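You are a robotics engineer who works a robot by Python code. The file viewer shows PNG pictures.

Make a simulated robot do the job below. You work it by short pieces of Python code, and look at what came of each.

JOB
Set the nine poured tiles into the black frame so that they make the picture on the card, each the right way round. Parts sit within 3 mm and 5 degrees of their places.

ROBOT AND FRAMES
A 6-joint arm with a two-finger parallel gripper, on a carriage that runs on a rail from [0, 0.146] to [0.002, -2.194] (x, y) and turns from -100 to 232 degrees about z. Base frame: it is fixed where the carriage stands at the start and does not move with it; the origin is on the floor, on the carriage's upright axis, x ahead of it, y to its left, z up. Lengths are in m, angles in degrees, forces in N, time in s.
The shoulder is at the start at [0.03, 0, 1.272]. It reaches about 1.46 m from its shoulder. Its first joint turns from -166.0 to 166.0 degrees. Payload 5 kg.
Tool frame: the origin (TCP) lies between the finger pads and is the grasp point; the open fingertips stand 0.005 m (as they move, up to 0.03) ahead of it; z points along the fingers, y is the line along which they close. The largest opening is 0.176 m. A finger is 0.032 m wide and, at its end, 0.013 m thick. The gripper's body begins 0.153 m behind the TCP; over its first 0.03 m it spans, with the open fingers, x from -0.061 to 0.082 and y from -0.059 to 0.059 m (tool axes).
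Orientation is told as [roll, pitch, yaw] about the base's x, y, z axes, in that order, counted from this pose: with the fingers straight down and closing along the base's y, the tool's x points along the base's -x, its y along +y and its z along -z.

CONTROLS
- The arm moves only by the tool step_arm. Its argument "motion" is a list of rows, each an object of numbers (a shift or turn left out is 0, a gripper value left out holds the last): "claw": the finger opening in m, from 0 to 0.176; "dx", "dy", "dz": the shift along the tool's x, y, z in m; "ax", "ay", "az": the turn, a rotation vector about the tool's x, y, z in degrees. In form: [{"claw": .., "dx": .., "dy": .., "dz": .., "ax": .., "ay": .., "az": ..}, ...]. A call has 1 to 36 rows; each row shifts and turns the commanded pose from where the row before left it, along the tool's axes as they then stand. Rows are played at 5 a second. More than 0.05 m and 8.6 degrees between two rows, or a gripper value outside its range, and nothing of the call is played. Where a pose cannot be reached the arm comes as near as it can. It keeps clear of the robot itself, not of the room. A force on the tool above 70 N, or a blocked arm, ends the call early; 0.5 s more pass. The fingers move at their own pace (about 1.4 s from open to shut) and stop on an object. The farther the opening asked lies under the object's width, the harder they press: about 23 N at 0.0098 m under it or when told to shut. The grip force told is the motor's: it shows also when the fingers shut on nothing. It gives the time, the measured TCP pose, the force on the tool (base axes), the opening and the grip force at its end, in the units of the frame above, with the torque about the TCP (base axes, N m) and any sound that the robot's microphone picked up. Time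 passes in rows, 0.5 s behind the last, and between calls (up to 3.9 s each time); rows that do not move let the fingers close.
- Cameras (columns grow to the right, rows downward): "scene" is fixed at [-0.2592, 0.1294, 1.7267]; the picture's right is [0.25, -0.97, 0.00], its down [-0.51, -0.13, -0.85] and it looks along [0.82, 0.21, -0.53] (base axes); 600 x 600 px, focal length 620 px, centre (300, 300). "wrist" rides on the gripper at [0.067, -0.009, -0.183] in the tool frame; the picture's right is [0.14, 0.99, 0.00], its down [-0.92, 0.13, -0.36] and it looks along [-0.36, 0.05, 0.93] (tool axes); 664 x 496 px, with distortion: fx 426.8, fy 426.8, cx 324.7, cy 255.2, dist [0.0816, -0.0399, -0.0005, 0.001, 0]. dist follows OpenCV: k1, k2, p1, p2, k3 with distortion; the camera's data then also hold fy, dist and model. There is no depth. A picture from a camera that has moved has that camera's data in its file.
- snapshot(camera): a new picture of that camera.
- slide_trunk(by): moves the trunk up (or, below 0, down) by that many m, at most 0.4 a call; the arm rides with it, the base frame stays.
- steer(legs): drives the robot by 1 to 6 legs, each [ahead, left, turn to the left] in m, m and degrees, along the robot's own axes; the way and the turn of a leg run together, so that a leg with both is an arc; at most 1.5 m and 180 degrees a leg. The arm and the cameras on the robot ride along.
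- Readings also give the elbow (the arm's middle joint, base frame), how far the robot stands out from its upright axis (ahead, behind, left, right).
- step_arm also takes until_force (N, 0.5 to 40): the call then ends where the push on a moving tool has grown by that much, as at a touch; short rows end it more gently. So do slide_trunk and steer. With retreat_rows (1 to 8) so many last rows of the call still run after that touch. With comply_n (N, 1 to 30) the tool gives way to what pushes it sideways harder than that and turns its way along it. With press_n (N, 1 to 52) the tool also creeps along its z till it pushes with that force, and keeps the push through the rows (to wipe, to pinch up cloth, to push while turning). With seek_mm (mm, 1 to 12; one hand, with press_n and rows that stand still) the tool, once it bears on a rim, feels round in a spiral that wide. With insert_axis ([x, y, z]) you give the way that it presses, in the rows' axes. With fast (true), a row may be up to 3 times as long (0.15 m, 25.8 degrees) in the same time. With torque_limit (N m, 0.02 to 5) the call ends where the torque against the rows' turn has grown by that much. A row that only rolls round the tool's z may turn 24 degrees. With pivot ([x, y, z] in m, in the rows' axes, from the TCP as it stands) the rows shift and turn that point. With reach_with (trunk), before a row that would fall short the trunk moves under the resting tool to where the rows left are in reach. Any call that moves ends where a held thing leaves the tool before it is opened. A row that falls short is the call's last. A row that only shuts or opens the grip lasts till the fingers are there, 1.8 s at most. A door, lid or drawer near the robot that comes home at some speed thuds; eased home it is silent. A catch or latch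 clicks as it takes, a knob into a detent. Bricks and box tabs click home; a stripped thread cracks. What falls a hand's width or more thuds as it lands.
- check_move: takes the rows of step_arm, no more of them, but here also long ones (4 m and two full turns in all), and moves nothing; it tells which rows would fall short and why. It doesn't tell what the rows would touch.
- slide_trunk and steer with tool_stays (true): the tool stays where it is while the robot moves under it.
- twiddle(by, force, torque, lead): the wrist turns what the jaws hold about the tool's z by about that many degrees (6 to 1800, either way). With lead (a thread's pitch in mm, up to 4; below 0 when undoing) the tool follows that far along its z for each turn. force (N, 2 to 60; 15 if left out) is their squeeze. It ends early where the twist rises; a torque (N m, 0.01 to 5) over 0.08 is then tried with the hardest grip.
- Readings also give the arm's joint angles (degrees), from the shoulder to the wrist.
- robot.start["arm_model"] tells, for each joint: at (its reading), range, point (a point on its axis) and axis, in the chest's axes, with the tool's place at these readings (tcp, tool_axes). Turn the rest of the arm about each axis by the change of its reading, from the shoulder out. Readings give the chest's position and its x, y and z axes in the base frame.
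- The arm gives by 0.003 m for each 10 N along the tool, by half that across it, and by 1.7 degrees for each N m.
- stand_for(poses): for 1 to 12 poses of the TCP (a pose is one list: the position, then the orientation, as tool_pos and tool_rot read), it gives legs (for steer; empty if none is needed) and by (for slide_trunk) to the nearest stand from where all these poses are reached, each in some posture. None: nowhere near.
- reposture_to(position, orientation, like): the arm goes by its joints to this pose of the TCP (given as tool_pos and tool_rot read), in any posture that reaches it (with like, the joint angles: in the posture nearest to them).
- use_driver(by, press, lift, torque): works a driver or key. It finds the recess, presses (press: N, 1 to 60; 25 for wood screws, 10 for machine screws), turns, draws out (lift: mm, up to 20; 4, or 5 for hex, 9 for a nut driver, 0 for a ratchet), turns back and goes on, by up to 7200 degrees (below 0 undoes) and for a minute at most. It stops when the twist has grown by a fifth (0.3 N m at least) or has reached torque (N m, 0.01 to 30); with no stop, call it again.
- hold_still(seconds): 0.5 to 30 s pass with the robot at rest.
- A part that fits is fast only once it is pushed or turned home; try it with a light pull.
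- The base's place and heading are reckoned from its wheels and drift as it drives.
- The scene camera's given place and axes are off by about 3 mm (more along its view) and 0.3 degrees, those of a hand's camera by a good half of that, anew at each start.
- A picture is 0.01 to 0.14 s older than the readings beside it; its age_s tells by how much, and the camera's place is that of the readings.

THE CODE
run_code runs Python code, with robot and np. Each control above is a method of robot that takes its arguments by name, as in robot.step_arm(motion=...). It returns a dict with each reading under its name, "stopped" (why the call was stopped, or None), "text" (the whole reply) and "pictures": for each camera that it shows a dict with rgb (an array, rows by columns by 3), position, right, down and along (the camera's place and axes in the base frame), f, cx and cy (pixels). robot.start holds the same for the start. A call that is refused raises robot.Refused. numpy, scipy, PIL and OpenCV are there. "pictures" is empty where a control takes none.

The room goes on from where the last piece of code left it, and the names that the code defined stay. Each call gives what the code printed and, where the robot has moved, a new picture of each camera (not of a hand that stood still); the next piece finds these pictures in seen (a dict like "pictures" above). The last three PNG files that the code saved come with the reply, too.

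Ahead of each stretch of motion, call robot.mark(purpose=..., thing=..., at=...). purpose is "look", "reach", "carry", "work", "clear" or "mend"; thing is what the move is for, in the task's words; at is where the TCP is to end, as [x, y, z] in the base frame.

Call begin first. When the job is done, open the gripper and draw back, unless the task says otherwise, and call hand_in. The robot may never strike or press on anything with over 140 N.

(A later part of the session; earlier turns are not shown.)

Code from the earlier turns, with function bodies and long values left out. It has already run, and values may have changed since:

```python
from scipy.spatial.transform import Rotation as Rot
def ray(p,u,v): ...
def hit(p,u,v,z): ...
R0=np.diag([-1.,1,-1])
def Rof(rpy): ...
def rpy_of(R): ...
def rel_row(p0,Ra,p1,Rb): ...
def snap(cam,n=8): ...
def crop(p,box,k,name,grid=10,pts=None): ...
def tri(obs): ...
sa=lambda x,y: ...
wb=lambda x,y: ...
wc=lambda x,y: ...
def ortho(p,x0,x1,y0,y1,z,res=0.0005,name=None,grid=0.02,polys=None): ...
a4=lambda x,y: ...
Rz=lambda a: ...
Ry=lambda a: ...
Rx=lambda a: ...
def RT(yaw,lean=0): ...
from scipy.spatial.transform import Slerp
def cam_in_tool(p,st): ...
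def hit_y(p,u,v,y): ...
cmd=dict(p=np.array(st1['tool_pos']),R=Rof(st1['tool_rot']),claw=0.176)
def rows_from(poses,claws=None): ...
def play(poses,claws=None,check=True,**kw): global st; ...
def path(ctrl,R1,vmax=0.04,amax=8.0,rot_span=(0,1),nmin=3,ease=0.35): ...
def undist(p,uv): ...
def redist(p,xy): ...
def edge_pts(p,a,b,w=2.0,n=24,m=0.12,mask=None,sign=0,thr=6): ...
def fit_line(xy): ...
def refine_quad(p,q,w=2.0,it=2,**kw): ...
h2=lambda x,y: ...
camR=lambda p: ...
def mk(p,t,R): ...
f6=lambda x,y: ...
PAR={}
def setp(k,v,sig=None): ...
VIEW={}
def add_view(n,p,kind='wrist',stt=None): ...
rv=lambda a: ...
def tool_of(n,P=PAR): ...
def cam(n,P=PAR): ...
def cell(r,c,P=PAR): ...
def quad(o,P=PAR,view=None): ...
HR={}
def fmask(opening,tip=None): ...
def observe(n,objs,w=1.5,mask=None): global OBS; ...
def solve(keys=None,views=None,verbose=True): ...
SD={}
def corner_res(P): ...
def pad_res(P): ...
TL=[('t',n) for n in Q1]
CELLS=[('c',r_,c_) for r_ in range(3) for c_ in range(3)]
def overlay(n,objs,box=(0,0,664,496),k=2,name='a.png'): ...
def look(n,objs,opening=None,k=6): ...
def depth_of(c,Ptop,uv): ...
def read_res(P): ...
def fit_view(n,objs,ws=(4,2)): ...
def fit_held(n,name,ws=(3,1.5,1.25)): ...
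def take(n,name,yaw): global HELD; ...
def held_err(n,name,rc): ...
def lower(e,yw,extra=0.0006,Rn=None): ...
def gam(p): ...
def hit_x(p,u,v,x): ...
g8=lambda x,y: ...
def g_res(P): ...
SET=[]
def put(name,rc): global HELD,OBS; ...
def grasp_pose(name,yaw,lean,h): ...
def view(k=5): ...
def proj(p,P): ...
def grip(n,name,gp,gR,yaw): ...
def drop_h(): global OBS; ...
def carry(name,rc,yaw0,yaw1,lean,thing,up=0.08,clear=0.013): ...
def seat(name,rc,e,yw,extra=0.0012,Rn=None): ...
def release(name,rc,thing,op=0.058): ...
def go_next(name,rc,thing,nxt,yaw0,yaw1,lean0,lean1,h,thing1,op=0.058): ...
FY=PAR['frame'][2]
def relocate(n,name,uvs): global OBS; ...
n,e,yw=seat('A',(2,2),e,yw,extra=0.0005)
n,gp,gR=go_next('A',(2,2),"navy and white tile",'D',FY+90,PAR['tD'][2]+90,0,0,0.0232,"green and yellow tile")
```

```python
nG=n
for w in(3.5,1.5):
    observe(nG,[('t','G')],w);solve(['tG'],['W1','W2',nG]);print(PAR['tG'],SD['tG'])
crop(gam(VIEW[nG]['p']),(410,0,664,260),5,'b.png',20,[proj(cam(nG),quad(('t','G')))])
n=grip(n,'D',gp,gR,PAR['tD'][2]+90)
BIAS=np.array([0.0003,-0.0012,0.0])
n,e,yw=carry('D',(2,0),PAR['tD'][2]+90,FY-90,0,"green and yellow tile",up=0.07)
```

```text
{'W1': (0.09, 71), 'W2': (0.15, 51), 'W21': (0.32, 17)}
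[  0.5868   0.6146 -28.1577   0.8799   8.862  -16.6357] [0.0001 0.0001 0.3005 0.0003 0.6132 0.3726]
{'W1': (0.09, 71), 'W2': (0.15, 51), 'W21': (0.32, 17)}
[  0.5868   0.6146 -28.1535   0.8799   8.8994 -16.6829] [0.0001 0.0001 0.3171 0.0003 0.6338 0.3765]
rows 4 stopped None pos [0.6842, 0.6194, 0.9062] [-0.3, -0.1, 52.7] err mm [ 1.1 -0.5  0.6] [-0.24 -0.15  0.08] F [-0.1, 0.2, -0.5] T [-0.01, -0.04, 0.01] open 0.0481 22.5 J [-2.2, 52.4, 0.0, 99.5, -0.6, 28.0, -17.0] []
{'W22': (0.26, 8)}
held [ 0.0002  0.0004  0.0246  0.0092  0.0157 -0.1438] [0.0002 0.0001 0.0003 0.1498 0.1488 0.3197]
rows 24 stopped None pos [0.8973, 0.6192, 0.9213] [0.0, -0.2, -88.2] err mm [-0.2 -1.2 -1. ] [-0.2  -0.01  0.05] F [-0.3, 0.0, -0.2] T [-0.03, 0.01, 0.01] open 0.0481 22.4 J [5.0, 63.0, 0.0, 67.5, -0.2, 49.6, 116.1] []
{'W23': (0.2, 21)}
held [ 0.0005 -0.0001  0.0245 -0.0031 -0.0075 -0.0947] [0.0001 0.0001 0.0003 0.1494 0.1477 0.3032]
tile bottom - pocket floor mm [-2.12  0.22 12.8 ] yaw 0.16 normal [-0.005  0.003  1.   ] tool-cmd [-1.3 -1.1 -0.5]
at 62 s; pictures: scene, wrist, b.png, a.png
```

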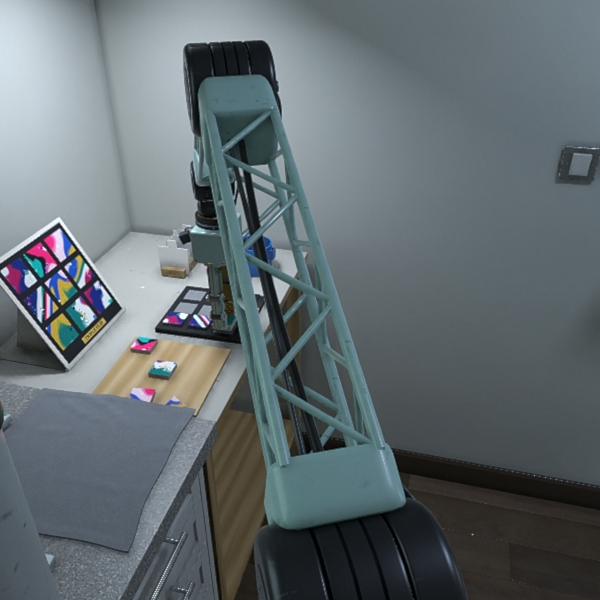

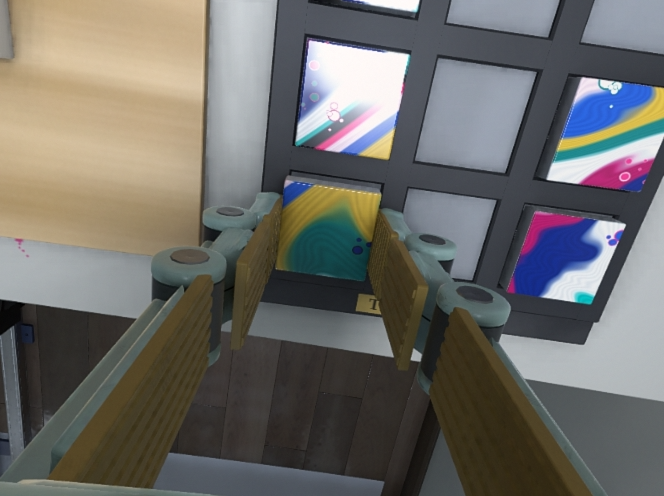

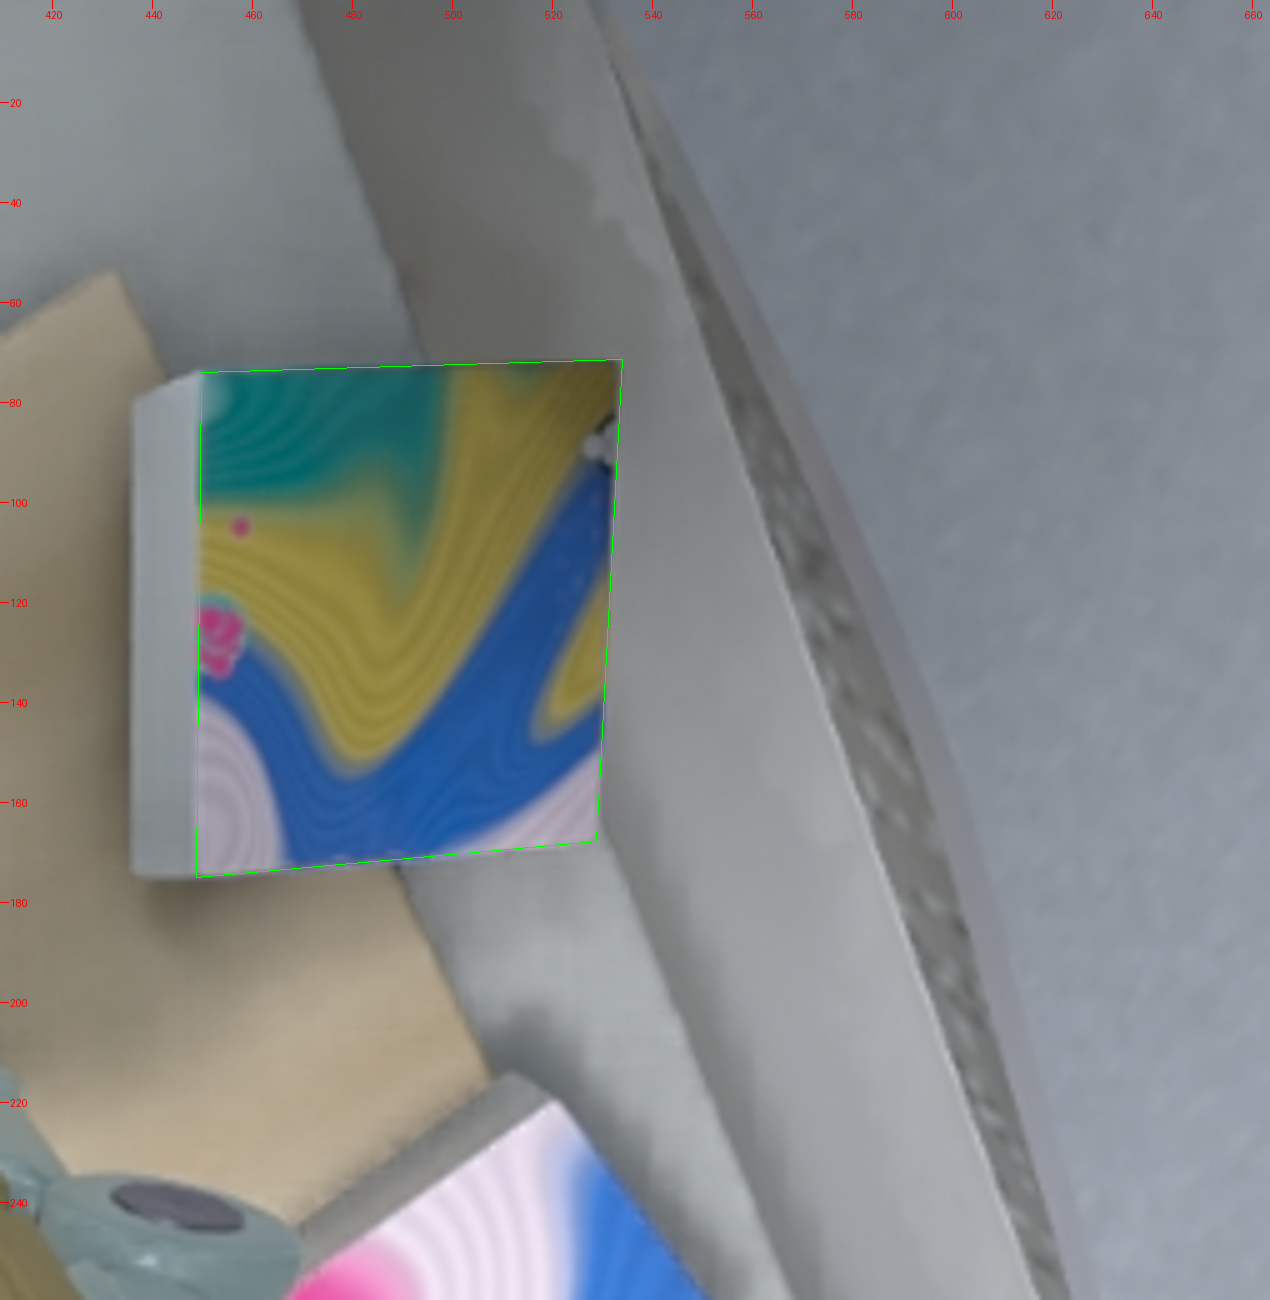

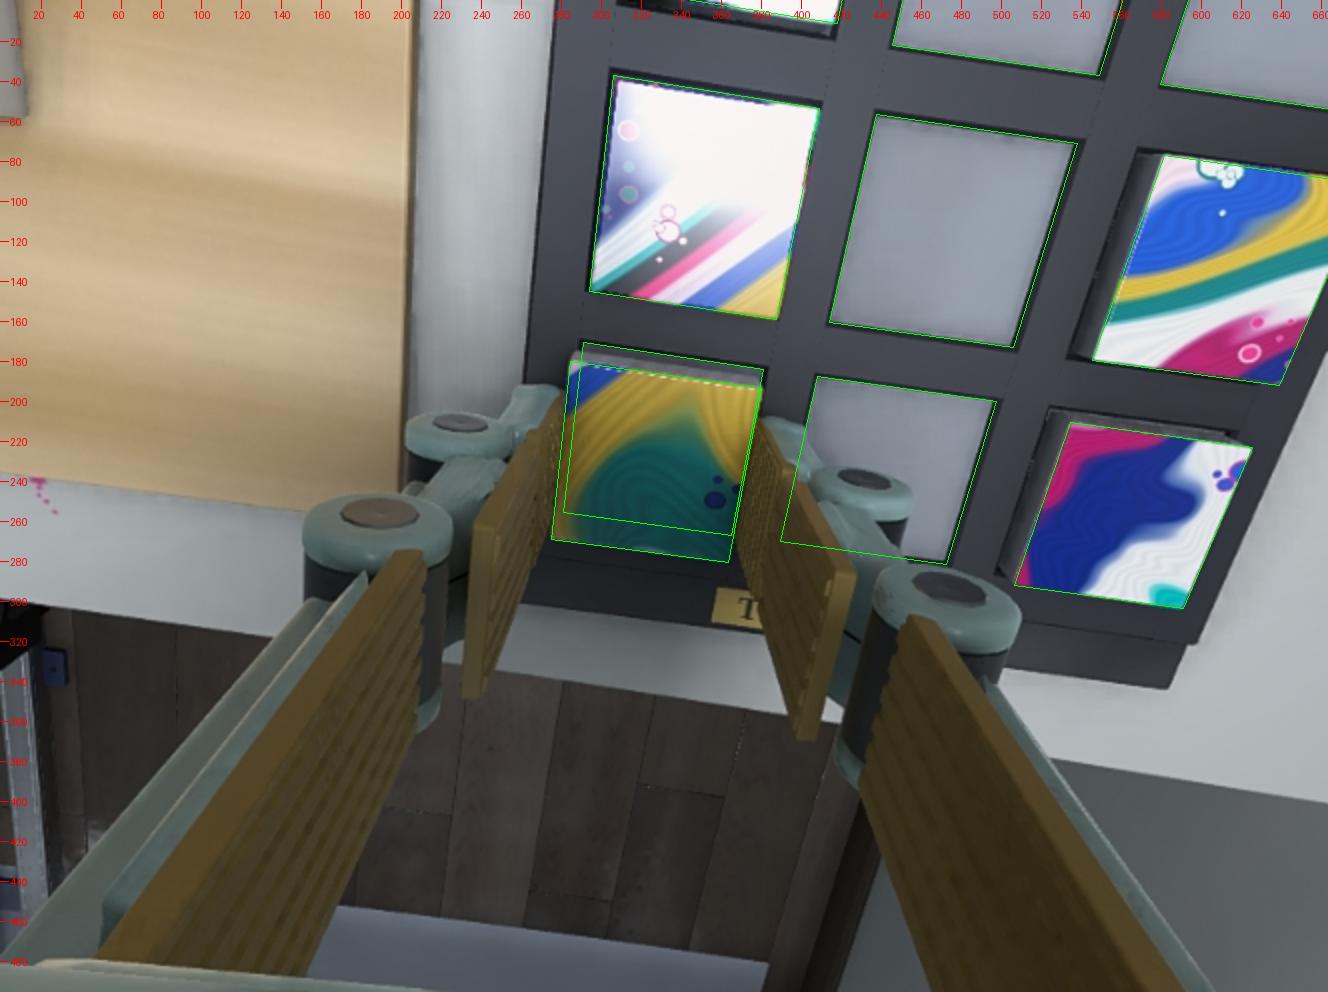

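```python
n,e,yw=seat('D',(2,0),e*[0.85,0.85,1],yw,extra=0.0005)
cg=cam(nG);b5=lambda x,y:(410+x/5-.5,y/5-.5)
for xy in[(612,0),(690,160),(790,380),(880,580),(965,800),(1030,1040),(1095,1290)]:print('cloth top',hit(cg,*b5(*xy),0.917))
for xy in[(590,0),(665,200),(770,410),(860,620),(935,820),(1000,1060)]:print('cloth bot',hit(cg,*b5(*xy),0.9105))
for xy in[(298,0),(425,360),(610,840),(795,1295)]:print('desk edge',hit(cg,*b5(*xy),0.8605))
for xy in[(118,268),(400,870),(490,1075)]:print('board edge',hit(cg,*b5(*xy),0.8702))
for xy in[(740,440),(1038,1295)]:print('counter lower edge',hit_x(cg,*b5(*xy),0.5505))
print(quad(('t','G')))
```

```text
rows 4 stopped None pos [0.8987, 0.6196, 0.9103] [0.0, -0.1, -88.1] err mm [-0.6 -0.6  1.3] [-0.1  -0.    0.27] F [0.6, -1.7, 3.4] T [0.02, 0.06, 0.05] open 0.0481 22.9 J [5.0, 63.9, 0.0, 67.0, -0.1, 49.3, 115.9] []
{'W24': (0.15, 18)}
held [ 0.0004 -0.0001  0.0245 -0.0012 -0.001  -0.1057] [0.0001 0.0001 0.0003 0.1494 0.1473 0.2893]
tile bottom - pocket floor mm [-0.05  0.41  2.06] yaw 0.23 normal [-0.005  0.002  1.   ] tool-cmd [-1.1 -0.7  2.1]
cloth top [0.5681 0.5708 0.917 ]
cloth top [0.5664 0.5842 0.917 ]
cloth top [0.5645 0.6035 0.917 ]
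cloth top [0.5627 0.6222 0.917 ]
cloth top [0.5618 0.6436 0.917 ]
cloth top [0.563  0.6674 0.917 ]
cloth top [0.5647 0.6942 0.917 ]
cloth bot [0.5668 0.5703 0.9105]
cloth bot [0.5661 0.5868 0.9105]
cloth bot [0.5636 0.6064 0.9105]
cloth bot [0.5621 0.6267 0.9105]
cloth bot [0.5615 0.6468 0.9105]
cloth bot [0.5629 0.6716 0.9105]
desk edge [0.5701 0.5586 0.8605]
desk edge [0.5706 0.5956 0.8605]
desk edge [0.5704 0.6531 0.8605]
desk edge [0.5699 0.7172 0.8605]
board edge [0.5971 0.5711 0.8702]
board edge [0.5943 0.6413 0.8702]
board edge [0.594  0.6683 0.8702]
counter lower edge [0.5505 0.6164 0.8734]
counter lower edge [0.5505 0.7224 0.8732]
[[0.5769 0.6465 0.8766]
 [0.5566 0.6041 0.8696]
 [0.5967 0.5827 0.8832]
 [0.617  0.625  0.8903]]
at 63 s; pictures: scene, wrist, a.png
```

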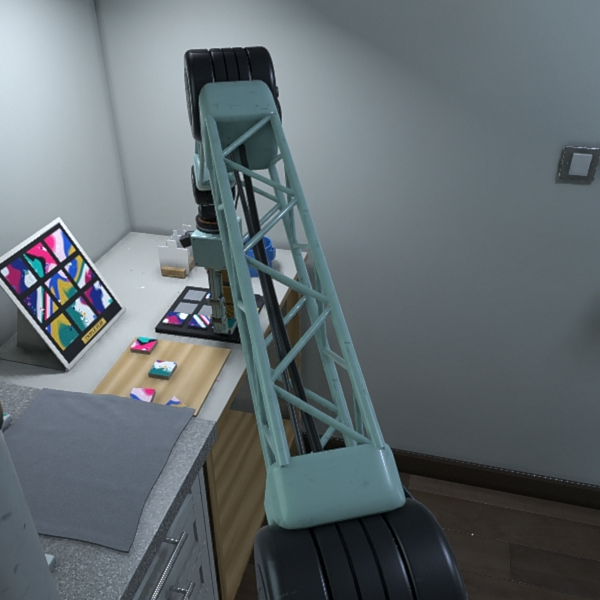

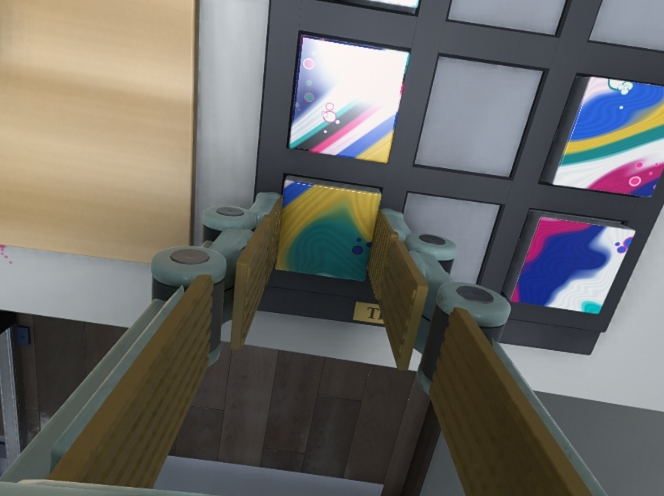

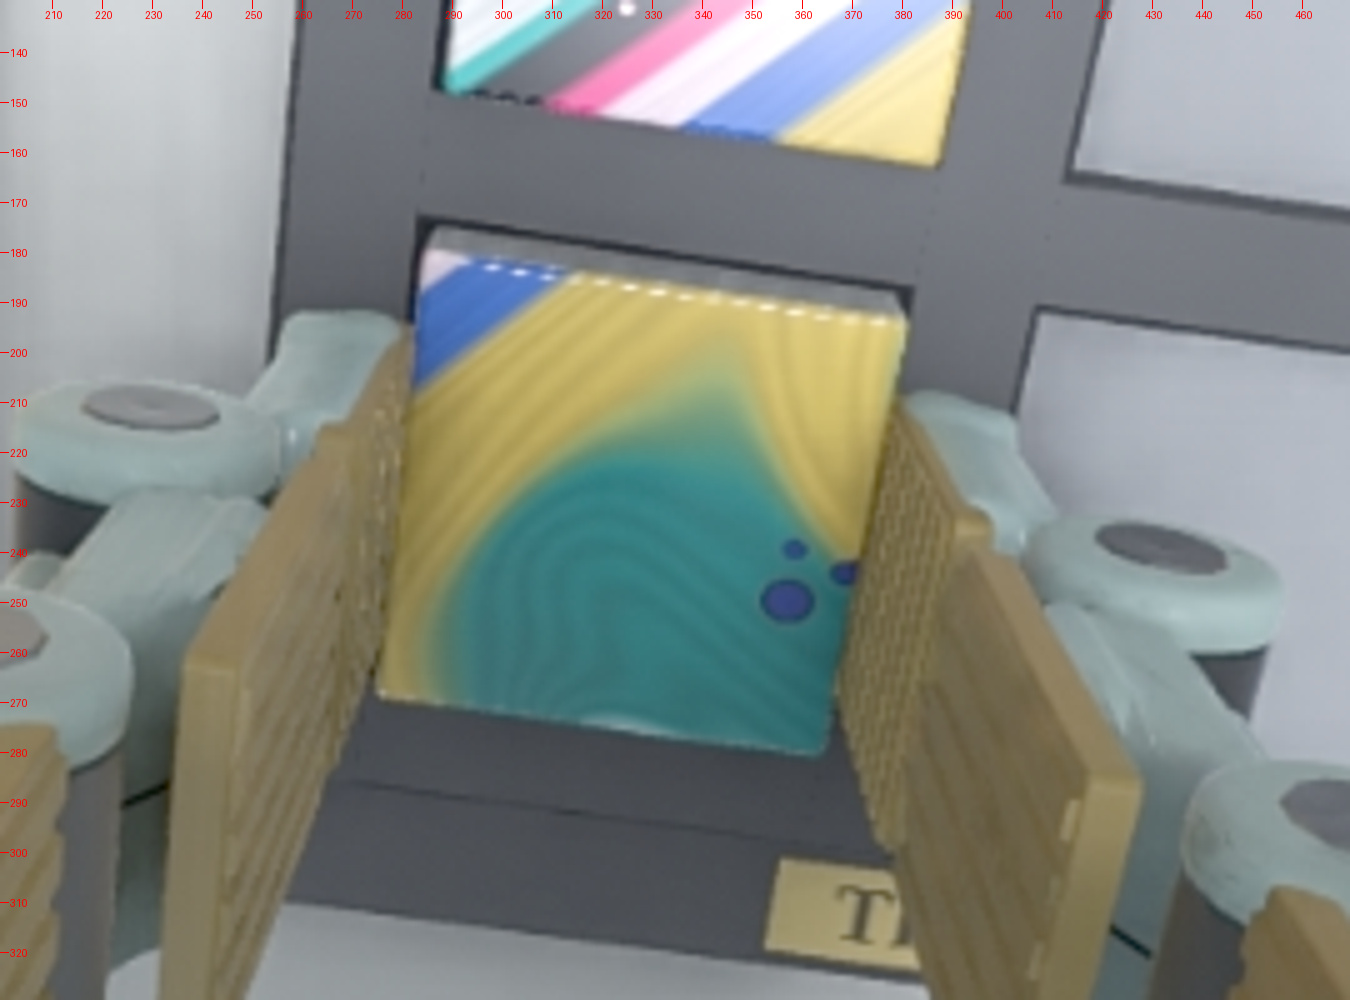

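```python
play([(cmd['p']+[0.0001,-0.0009,-0.0002],Rz(-0.15)@cmd['R'])])
n=view(4);fit_held(n,'D');e,yw=held_err(n,'D',(2,0));drop_h();crop(gam(VIEW[n]['p']),(200,130,470,330),5,'a.png')
# grasp search for G
q=PAR['tG'];RG=Rz(q[2])@Ry(q[5])@Rx(q[4]);cG=np.array([q[0],q[1],q[3]])
def finger_pts(o):
    pts=[]
    for sg in(-1,1):
        for x in np.linspace(-.016,.016,9):
            for z in np.linspace(-0.075,0.030,22):
                for y in(0,0.007,0.013+min(0.03-z,0.06)*0.1):pts.append([x,sg*(o/2+y),z])
            for zc in(-0.015,-0.065):
                for a in np.linspace(0,2*np.pi,16):pts.append([x*1.08,sg*(o/2+0.018+0.0105*np.cos(a)),zc+0.0105*np.sin(a)])
    return np.array(pts)
def dbox(P,lo,hi):
    d=np.maximum(np.array(lo)-P,P-np.array(hi));return (np.linalg.norm(np.maximum(d,0),axis=1)+np.minimum(d.max(1),0)).min()
def clear_of(p,R,o):
    P=p+finger_pts(o)@R.T;Pc=P.copy();Pc[:,0]-=np.interp(P[:,1],[0.555,0.571,0.6035,0.6436,0.694],[0.569,0.568,0.5645,0.5618,0.5647])
    qh=PAR['tH'];Ph=(P-[qh[0],qh[1],0])@Rz(qh[2])
    return np.round(1000*np.array([dbox(Pc,[-1,0.553,0.909],[0,0.9,0.919]),dbox(P,[0,.5,0],[.551,1.2,.911]),dbox(P,[.57,.51,0],[1.4,1.2,.8605]),dbox(P,[.595,.57,0],[.82,.82,.870]),dbox(Ph,[-.024,-.024,.87],[.024,.024,.882])]),1)
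def g_pose(L,xl,depth,flip=False):
    R=RG@Ry(L)@R0           # top of the tool leans toward the tile's +x'
    low=np.array([-0.016,0,0.030]);p=cG+RG@np.array([xl,0,-depth])-R@low
    return p,(R@Rz(180) if flip else R)
for L in(20,30,35,40,45,50):
    for xl in(0.012,0.018,0.022):
        p,R=g_pose(L,xl,0.0095);print(L,xl,'cloth,counter,desk,board,H',clear_of(p,R,0.057),rpy_of(R).round(0))
```

```text
rows 1 stopped None pos [0.8974, 0.6184, 0.9085] [-0.2, -0.2, -88.4] err mm [-2.  -0.9 -0.3] [-0.21  0.19  0.12] F [0.2, 1.3, 0.4] T [-0.08, 0.04, 0.03] open 0.0481 22.5 J [5.1, 64.0, 0.0, 66.9, 0.0, 49.3, 116.3] []
{'W25': (0.16, 18)}
held [ 0.0004 -0.0001  0.0245 -0.001  -0.0053 -0.1252] [0.0001 0.0001 0.0003 0.1494 0.1472 0.2872]
tile bottom - pocket floor mm [-0.17  0.06 -0.03] yaw -0.15 normal [-0.002  0.003  1.   ] tool-cmd [-1.2 -0.2  0.2]
20 0.012 cloth,counter,desk,board,H [-4.7 -4.5  7.7  7.1  9.7] [  9.   3. -25.]
20 0.018 cloth,counter,desk,board,H [-4.9 -0.5  9.5  2.8 12.5] [  9.   3. -25.]
20 0.022 cloth,counter,desk,board,H [-4.2  2.8 10.6  2.6 15.1] [  9.   3. -25.]
30 0.012 cloth,counter,desk,board,H [-4.6  1.8  7.7  7.1 12.1] [  9.  13. -24.]
30 0.018 cloth,counter,desk,board,H [-4.5  6.8  9.5  2.8 15.4] [  9.  13. -24.]
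30 0.022 cloth,counter,desk,board,H [-3.6 10.3 10.6  2.6 18. ] [  9.  13. -24.]
35 0.012 cloth,counter,desk,board,H [-4.4  3.2  7.7  7.1 14. ] [  9.  18. -23.]
35 0.018 cloth,counter,desk,board,H [-4.4  8.3  9.5  2.8 17.4] [  9.  18. -23.]
35 0.022 cloth,counter,desk,board,H [-4.1 11.7 10.6  2.6 20.1] [  9.  18. -23.]
40 0.012 cloth,counter,desk,board,H [-4.2  4.   7.7  7.1 16.2] [  9.  23. -22.]
40 0.018 cloth,counter,desk,board,H [-3.9  9.   9.5  2.8 19.7] [  9.  23. -22.]
40 0.022 cloth,counter,desk,board,H [-0.7 12.4 10.6  2.6 22.3] [  9.  23. -22.]
45 0.012 cloth,counter,desk,board,H [-4.6  4.9  7.7  7.  18.5] [ 10.  28. -21.]
45 0.018 cloth,counter,desk,board,H [-0.4 10.   9.5  2.8 22.1] [ 10.  28. -21.]
45 0.022 cloth,counter,desk,board,H [ 2.9 13.3 10.6  2.6 24.7] [ 10.  28. -21.]
50 0.012 cloth,counter,desk,board,H [-1.6  6.   7.7  6.6 20.6] [ 10.  33. -20.]
50 0.018 cloth,counter,desk,board,H [ 3.3 11.1  9.5  2.8 24.5] [ 10.  33. -20.]
50 0.022 cloth,counter,desk,board,H [ 6.7 14.5 10.6  2.6 27.1] [ 10.  33. -20.]
at 64 s; pictures: scene, wrist, a.png
```

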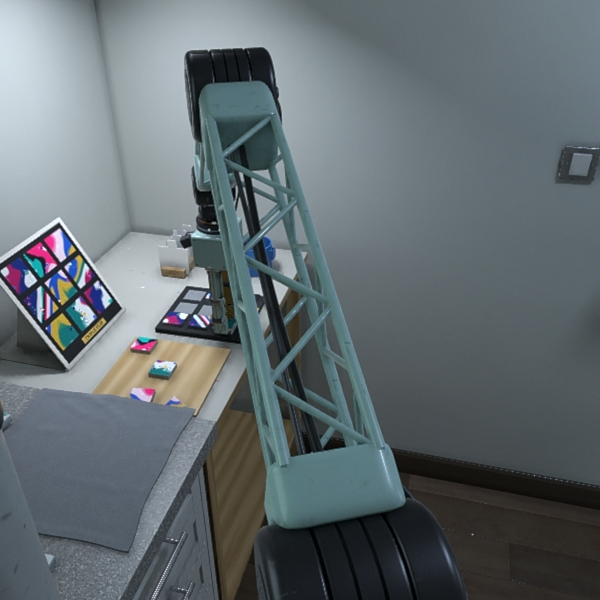

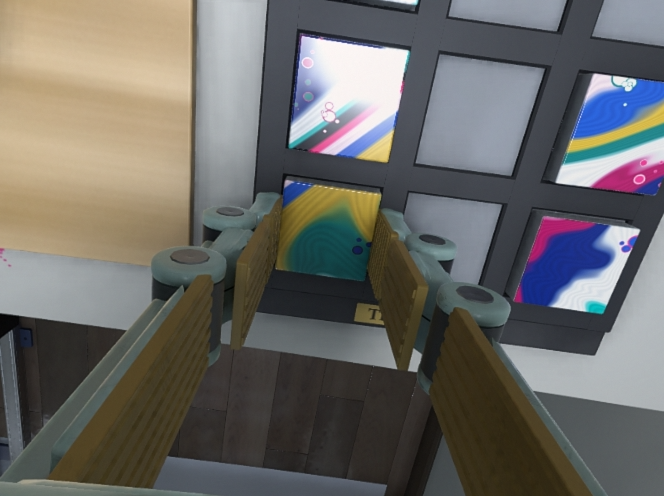

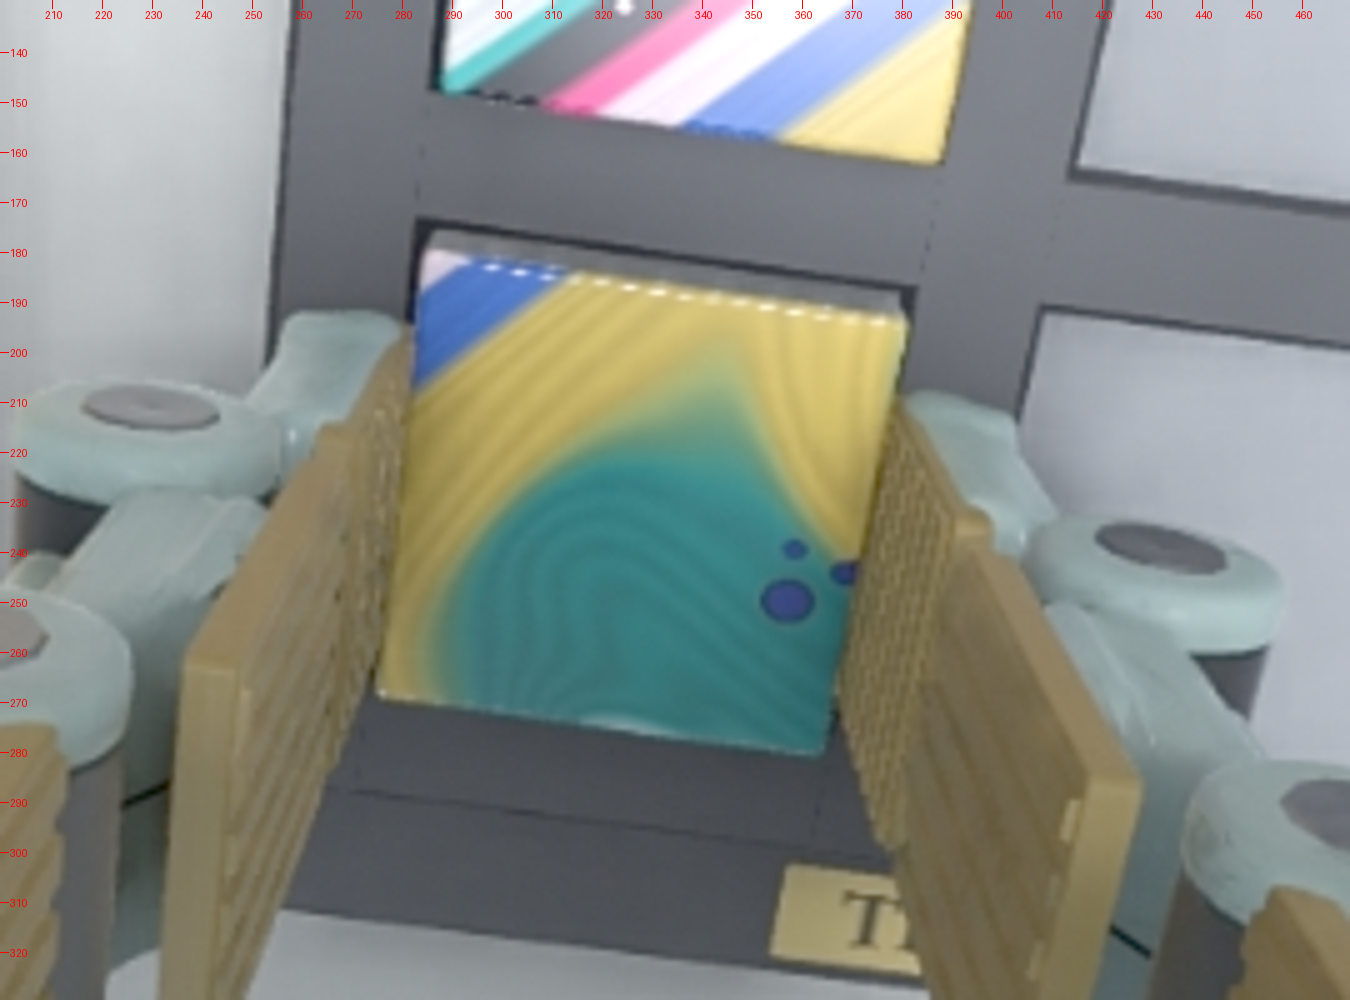

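```python
for L,xl in((54,.017),(56,.016),(58,.015),(60,.014)):
    p,R=g_pose(L,xl,0.0098);print(L,xl,clear_of(p,R,0.058),rpy_of(R).round(0),p)
LG,XL=58,0.015
pG,RGt=g_pose(LG,XL,0.0098)
for d in(0.06,0.04,0.025,0.01):print(d,clear_of(pG-RGt[:,2]*d,RGt,0.058))
cH=RGt.T@(cG-pG);RH=RGt.T@RG
TP=np.array([[x,y,z] for x in np.linspace(-.024,.024,13) for y in np.linspace(-.024,.024,13) for z in(0,-.012)])
def tile_clear(c,R):
    P=c+TP@R.T
    return np.round(1000*np.array([dbox(P,[0,0.553,0.909],[0.568,0.9,0.919]),dbox(P,[0,.5,0.873],[.551,1.2,.911]),dbox(P,[.57,.51,0],[1.4,1.2,.8605]),dbox(P,[.595,.57,0],[.82,.82,.870])]),1)
sl=Slerp([0,1],Rot.from_matrix([RG,Rz(-22)]));cS=np.array([0.645,0.613,PAR['tile'][0]])
way=[(cG+[0.001,0,0.004],0),(cG+[0.006,0,0.012],0.05),(cG+[0.018,0,0.018],0.28),(cG+[0.034,0,0.018],0.58),(cS+[-0.009,0,0.012],0.85),(cS+[-0.001,0,0.006],1),(cS+[0,0,0.003],1)]
OUT=[]
for c_,a in [(cG,0)]+way:
    Rt=sl(a).as_matrix();R=Rt@RH.T;p=c_-R@cH;OUT.append((p,R));print(tile_clear(c_,Rt),clear_of(p,R,0.048))
hovG=pG-RGt[:,2]*0.028-BIAS
allp=[(cmd['p']+[0,0,0.04],cmd['R']),(hovG,RGt)]+OUT
print(robot.check_move(motion=rows_from(allp))['text'])
p,R=OUT[-1];print('body low',p+R@[-0.061,0,-0.153],'wrist',p-R[:,2]*0.333)
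```

```text
54 0.017 [ 5.3 11.2  8.8  3.3 24.9] [ 11.  37. -19.] [0.607  0.6001 0.9087]
56 0.016 [ 5.6 10.9  8.5  4.  24.9] [ 11.  39. -19.] [0.6072 0.6001 0.9082]
58 0.015 [ 6.  10.6  8.2  4.8 24.8] [ 11.  41. -18.] [0.6075 0.6001 0.9077]
60 0.014 [ 6.1 10.4  7.9  4.8 24.7] [ 12.  43. -18.] [0.6077 0.6001 0.9071]
0.06 [29.6 49.2 52.9 46.7 73. ]
0.04 [14.9 33.5 38.  30.7 56.5]
0.025 [ 7.1 24.3 26.9 18.7 44.6]
0.01 [ 6.2 16.1 15.7  7.4 32.8]
[33.5  6.4  1.1  0.2] [ 7.3 12.8  9.   2.9 27.9]
[30.   6.3  4.4  3.5] [ 6.1 13.8 13.   5.6 30. ]
[23.8 11.2 10.9  9.5] [ 6.2 19.1 21.  11.7 34.6]
[19.5 22.7 18.2 12.8] [16.8 32.6 27.2 17.7 38. ]
[26.5 38.4 21.1 12.1] [34.9 50.8 27.4 17.9 39.1]
[40.3 53.6 19.7 10.2] [52.  68.1 23.4 13.9 41.7]
[49.5 61.8 15.3  5.8] [61.4 77.3 17.5  8.  41.9]
[51.8 62.8 12.3  2.8] [62.6 78.3 14.5  5.  41.1]
every row is in reach
body low [0.8249 0.5403 0.9338] wrist [0.9365 0.4952 1.0809]
at 64 s; pictures: scene, wrist
```

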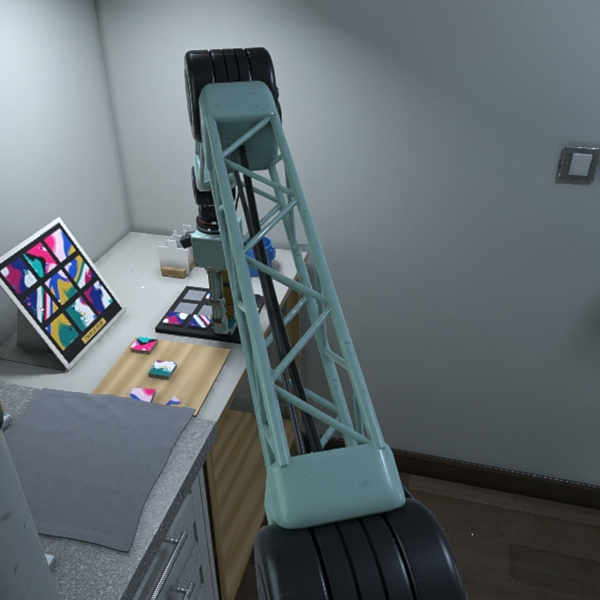

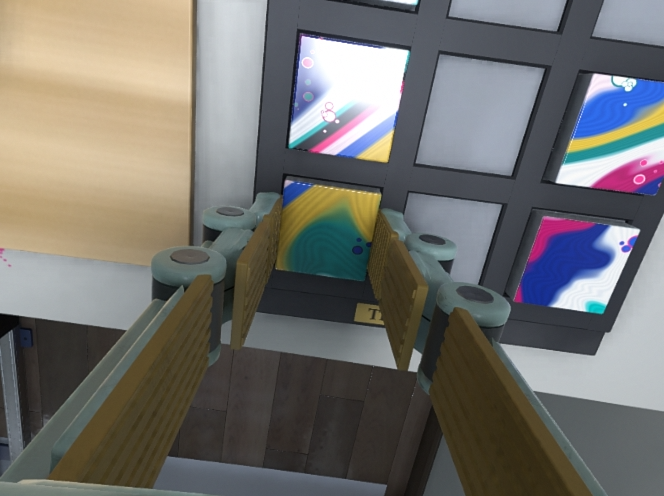

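```python
robot.mark(purpose="clear",thing="green and yellow tile",at=[float(x) for x in st['tool_pos']])
play([(cmd['p'],cmd['R'])],[0.058]);put('D',(2,0))
BIAS=np.array([-0.0008,-0.001,0.0])
robot.mark(purpose="reach",thing="centre tile, tilted over the board's edge",at=[float(x) for x in pG])
hovG=pG-RGt[:,2]*0.032-BIAS
p0=cmd['p'].copy();first=[(p0+[0,0,0.005],cmd['R']),(p0+[0,0,0.016],cmd['R'])]
cmd['p']=first[-1][0]
ps=path([cmd['p']+[0,0,0.05],hovG-RGt[:,2]*0.07,hovG],RGt,vmax=0.04,rot_span=(0.03,0.88),ease=0.35);cmd['p']=p0
print(np.min([clear_of(p,R,0.058) for p,R in ps],0))
play(first+ps)
TL.append(('t','G'))
n=view();t,R=tool_of(n);print('to grasp',(pG-t)*1000,'in tool',RGt.T@(pG-t)*1000,Rot.from_matrix(RGt@R.T).as_rotvec(degrees=True))
overlay(n,TL+CELLS+SET)
```

```text
rows 1 stopped None pos [0.8982, 0.619, 0.9074] [-0.2, -0.1, -88.5] err mm [-1.2 -0.3 -1.4] [-0.11  0.2   0.02] F [-0.3, -0.4, -0.4] T [-0.02, -0.01, 0.01] open 0.0579 0.0 J [5.1, 64.0, 0.0, 67.0, 0.0, 49.2, 116.2] []
[11.6 29.  32.1 24.1 49.5]
rows 18 stopped None pos [0.626, 0.5885, 0.9302] [10.8, 40.6, -18.5] err mm [ 0.3 -0.3 -1.4] [-0.32  0.13  0.  ] F [-1.0, 1.0, -1.3] T [-0.03, 0.03, 0.04] open 0.0579 0.1 J [11.7, 58.5, 0.0, 93.4, 39.1, 61.1, 14.1] []
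{'W26': (0.21, 7)}
to grasp [-18.3584  11.4248 -23.5988] in tool [ 0.6077 -1.1449 31.9809] [ 0.3558 -0.0722  0.0697]
at 68 s; pictures: scene, wrist, a.png
```

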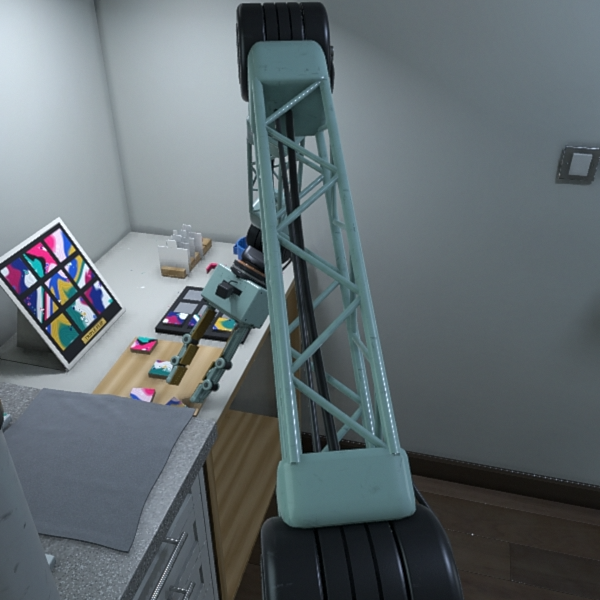

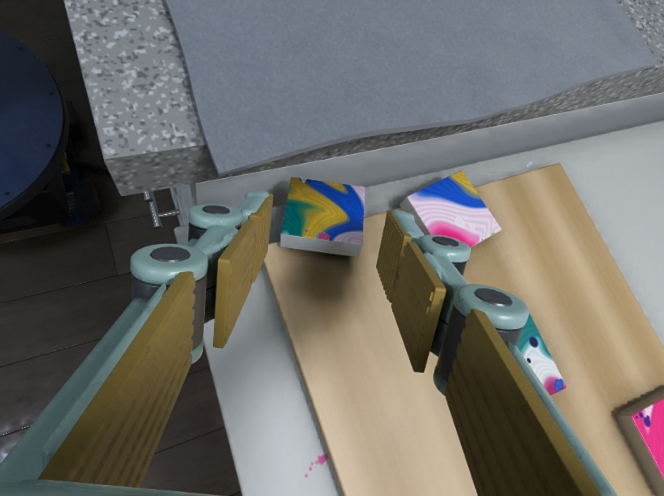

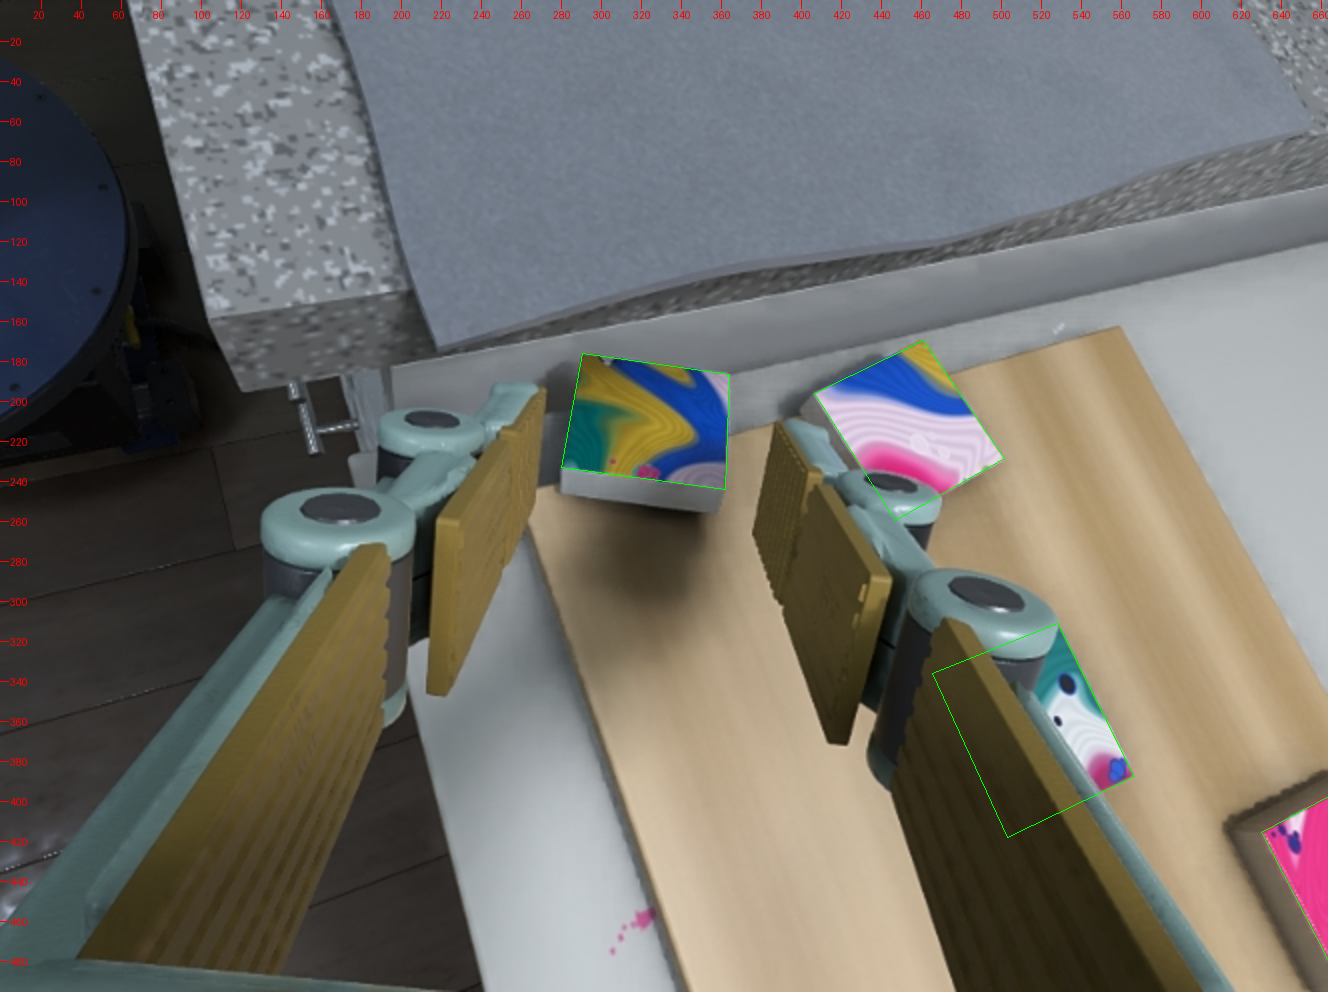

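```python
print('cloth corner',tri([(cam('S1'),sa(775,937)),(cam('W1'),(394,184)),(cam(n),h2(439,346))]))
solve(['tG','v'+n],['W1','W2',nG,n]);print(PAR['tG'],SD['tG'])
q=PAR['tG'];RG=Rz(q[2])@Ry(q[5])@Rx(q[4]);cG=np.array([q[0],q[1],q[3]]);pG,RGt=g_pose(LG,XL,0.0100)
t,R=tool_of(n);g=cmd['p']+pG-t;Rg=rv(0.7*Rot.from_matrix(RGt@R.T).as_rotvec(degrees=True))@cmd['R'];z=RGt[:,2]
print(clear_of(pG,RGt,0.058))
play([(g-z*d,Rg) for d in(0.022,0.012,0.004,0)],until_force=5)
n=view();t,R=tool_of(n);print('left in tool',RGt.T@(pG-t)*1000,Rot.from_matrix(RGt@R.T).as_rotvec(degrees=True),clear_of(t,R,0.058))
overlay(n,TL+CELLS+SET)
```

```text
cloth corner (array([0.5681, 0.5551, 0.9149]), [array([0.1, 0.3]), array([-0.7,  0.8]), array([ 0.1, -1.8])])
{'W1': (0.09, 71), 'W2': (0.15, 51), 'W21': (0.32, 17), 'W26': (0.22, 7)}
[  0.5868   0.6146 -28.2084   0.8799   8.8377 -16.6561] [0.0001 0.0001 0.2804 0.0003 0.5617 0.2867]
[ 6.1 10.6  8.1  4.6 24.7]
rows 4 stopped None pos [0.6085, 0.599, 0.9076] [11.4, 40.7, -18.1] err mm [ 1.1 -1.2 -0.1] [-0.07  0.1   0.01] F [0.7, -0.6, 0.8] T [-0.01, 0.0, -0.01] open 0.0579 0.1 J [10.6, 59.7, 0.0, 95.0, 41.3, 58.9, 12.0] []
{'W27': (0.24, 7)}
left in tool [-0.2563  0.3991  0.6614] [-0.1688 -0.0947 -0.041 ] [ 5.7 10.6  8.6  4.9 25.5]
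at 70 s; pictures: scene, wrist, a.png
```

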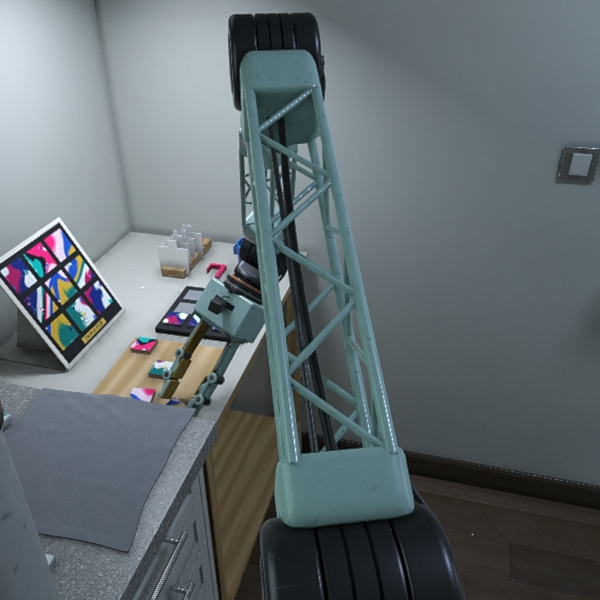

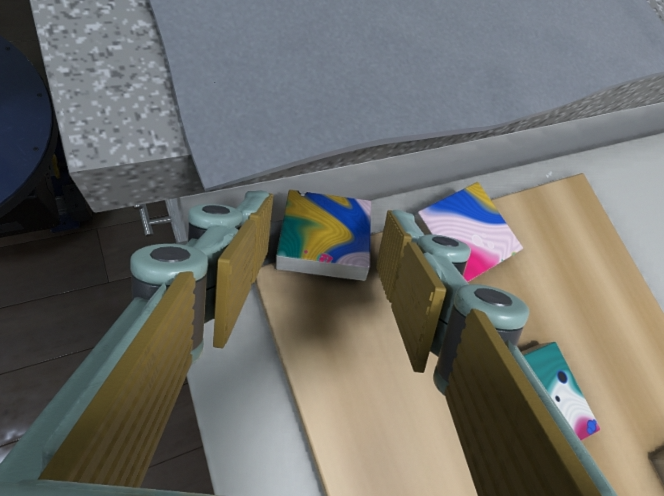

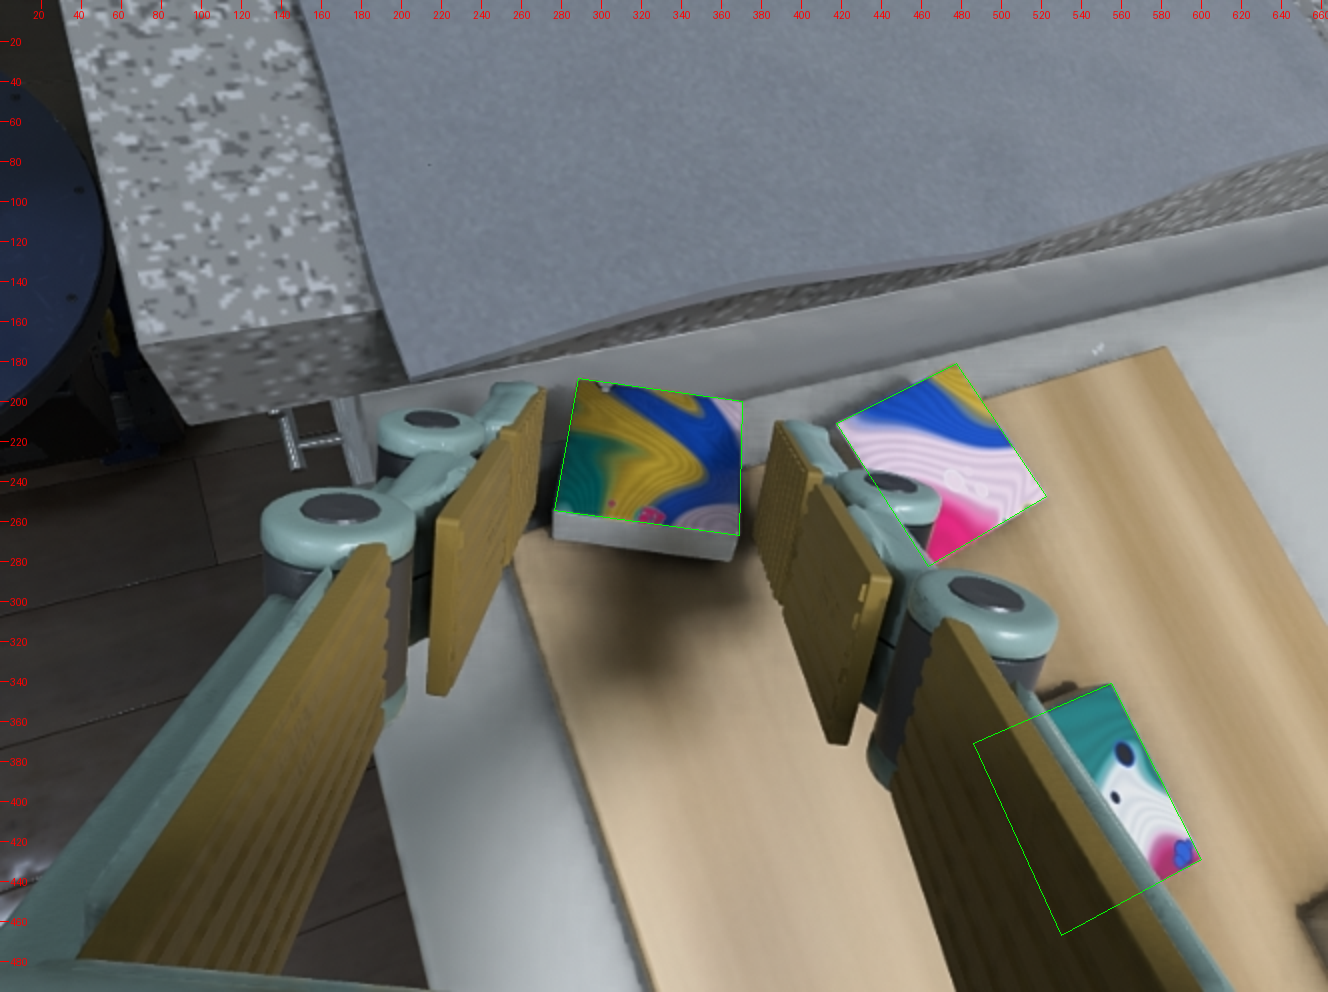

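```python
g=cmd['p']+RGt@np.array([-0.0002,0.0004,0.0016])
play([(g,cmd['R']),(g,cmd['R'])],[None,0.037])
TL.remove(('t','G'));n=view(4);t,R=tool_of(n)
HR['G']=R.T@RG;c=R.T@(cG-t);setp('hG',[*c,0,0,0],np.array([.002,.001,.001,1,1,1]));HELD='G'
print(c);fit_held(n,'G');drop_h();overlay(n,TL+[('h','G')],(200,130,540,330),4)
```

```text
rows 2 stopped None pos [0.607, 0.6007, 0.9065] [11.3, 40.7, -18.1] err mm [ 0.1 -0.4  0. ] [-0.15  0.12  0.08] F [-1.1, -0.1, -1.2] T [0.03, -0.03, 0.03] open 0.0479 22.4 J [10.6, 59.8, 0.0, 94.9, 41.3, 58.8, 12.0] []
{'W28': (0.14, 3)}
[ 0.0003 -0.0006  0.0356]
held [ 0.0006 -0.0002  0.0357  0.1411 -0.3545 -0.3748] [0.0002 0.0001 0.0007 0.6484 0.3839 0.5841]
at 71 s; pictures: scene, wrist, a.png
```

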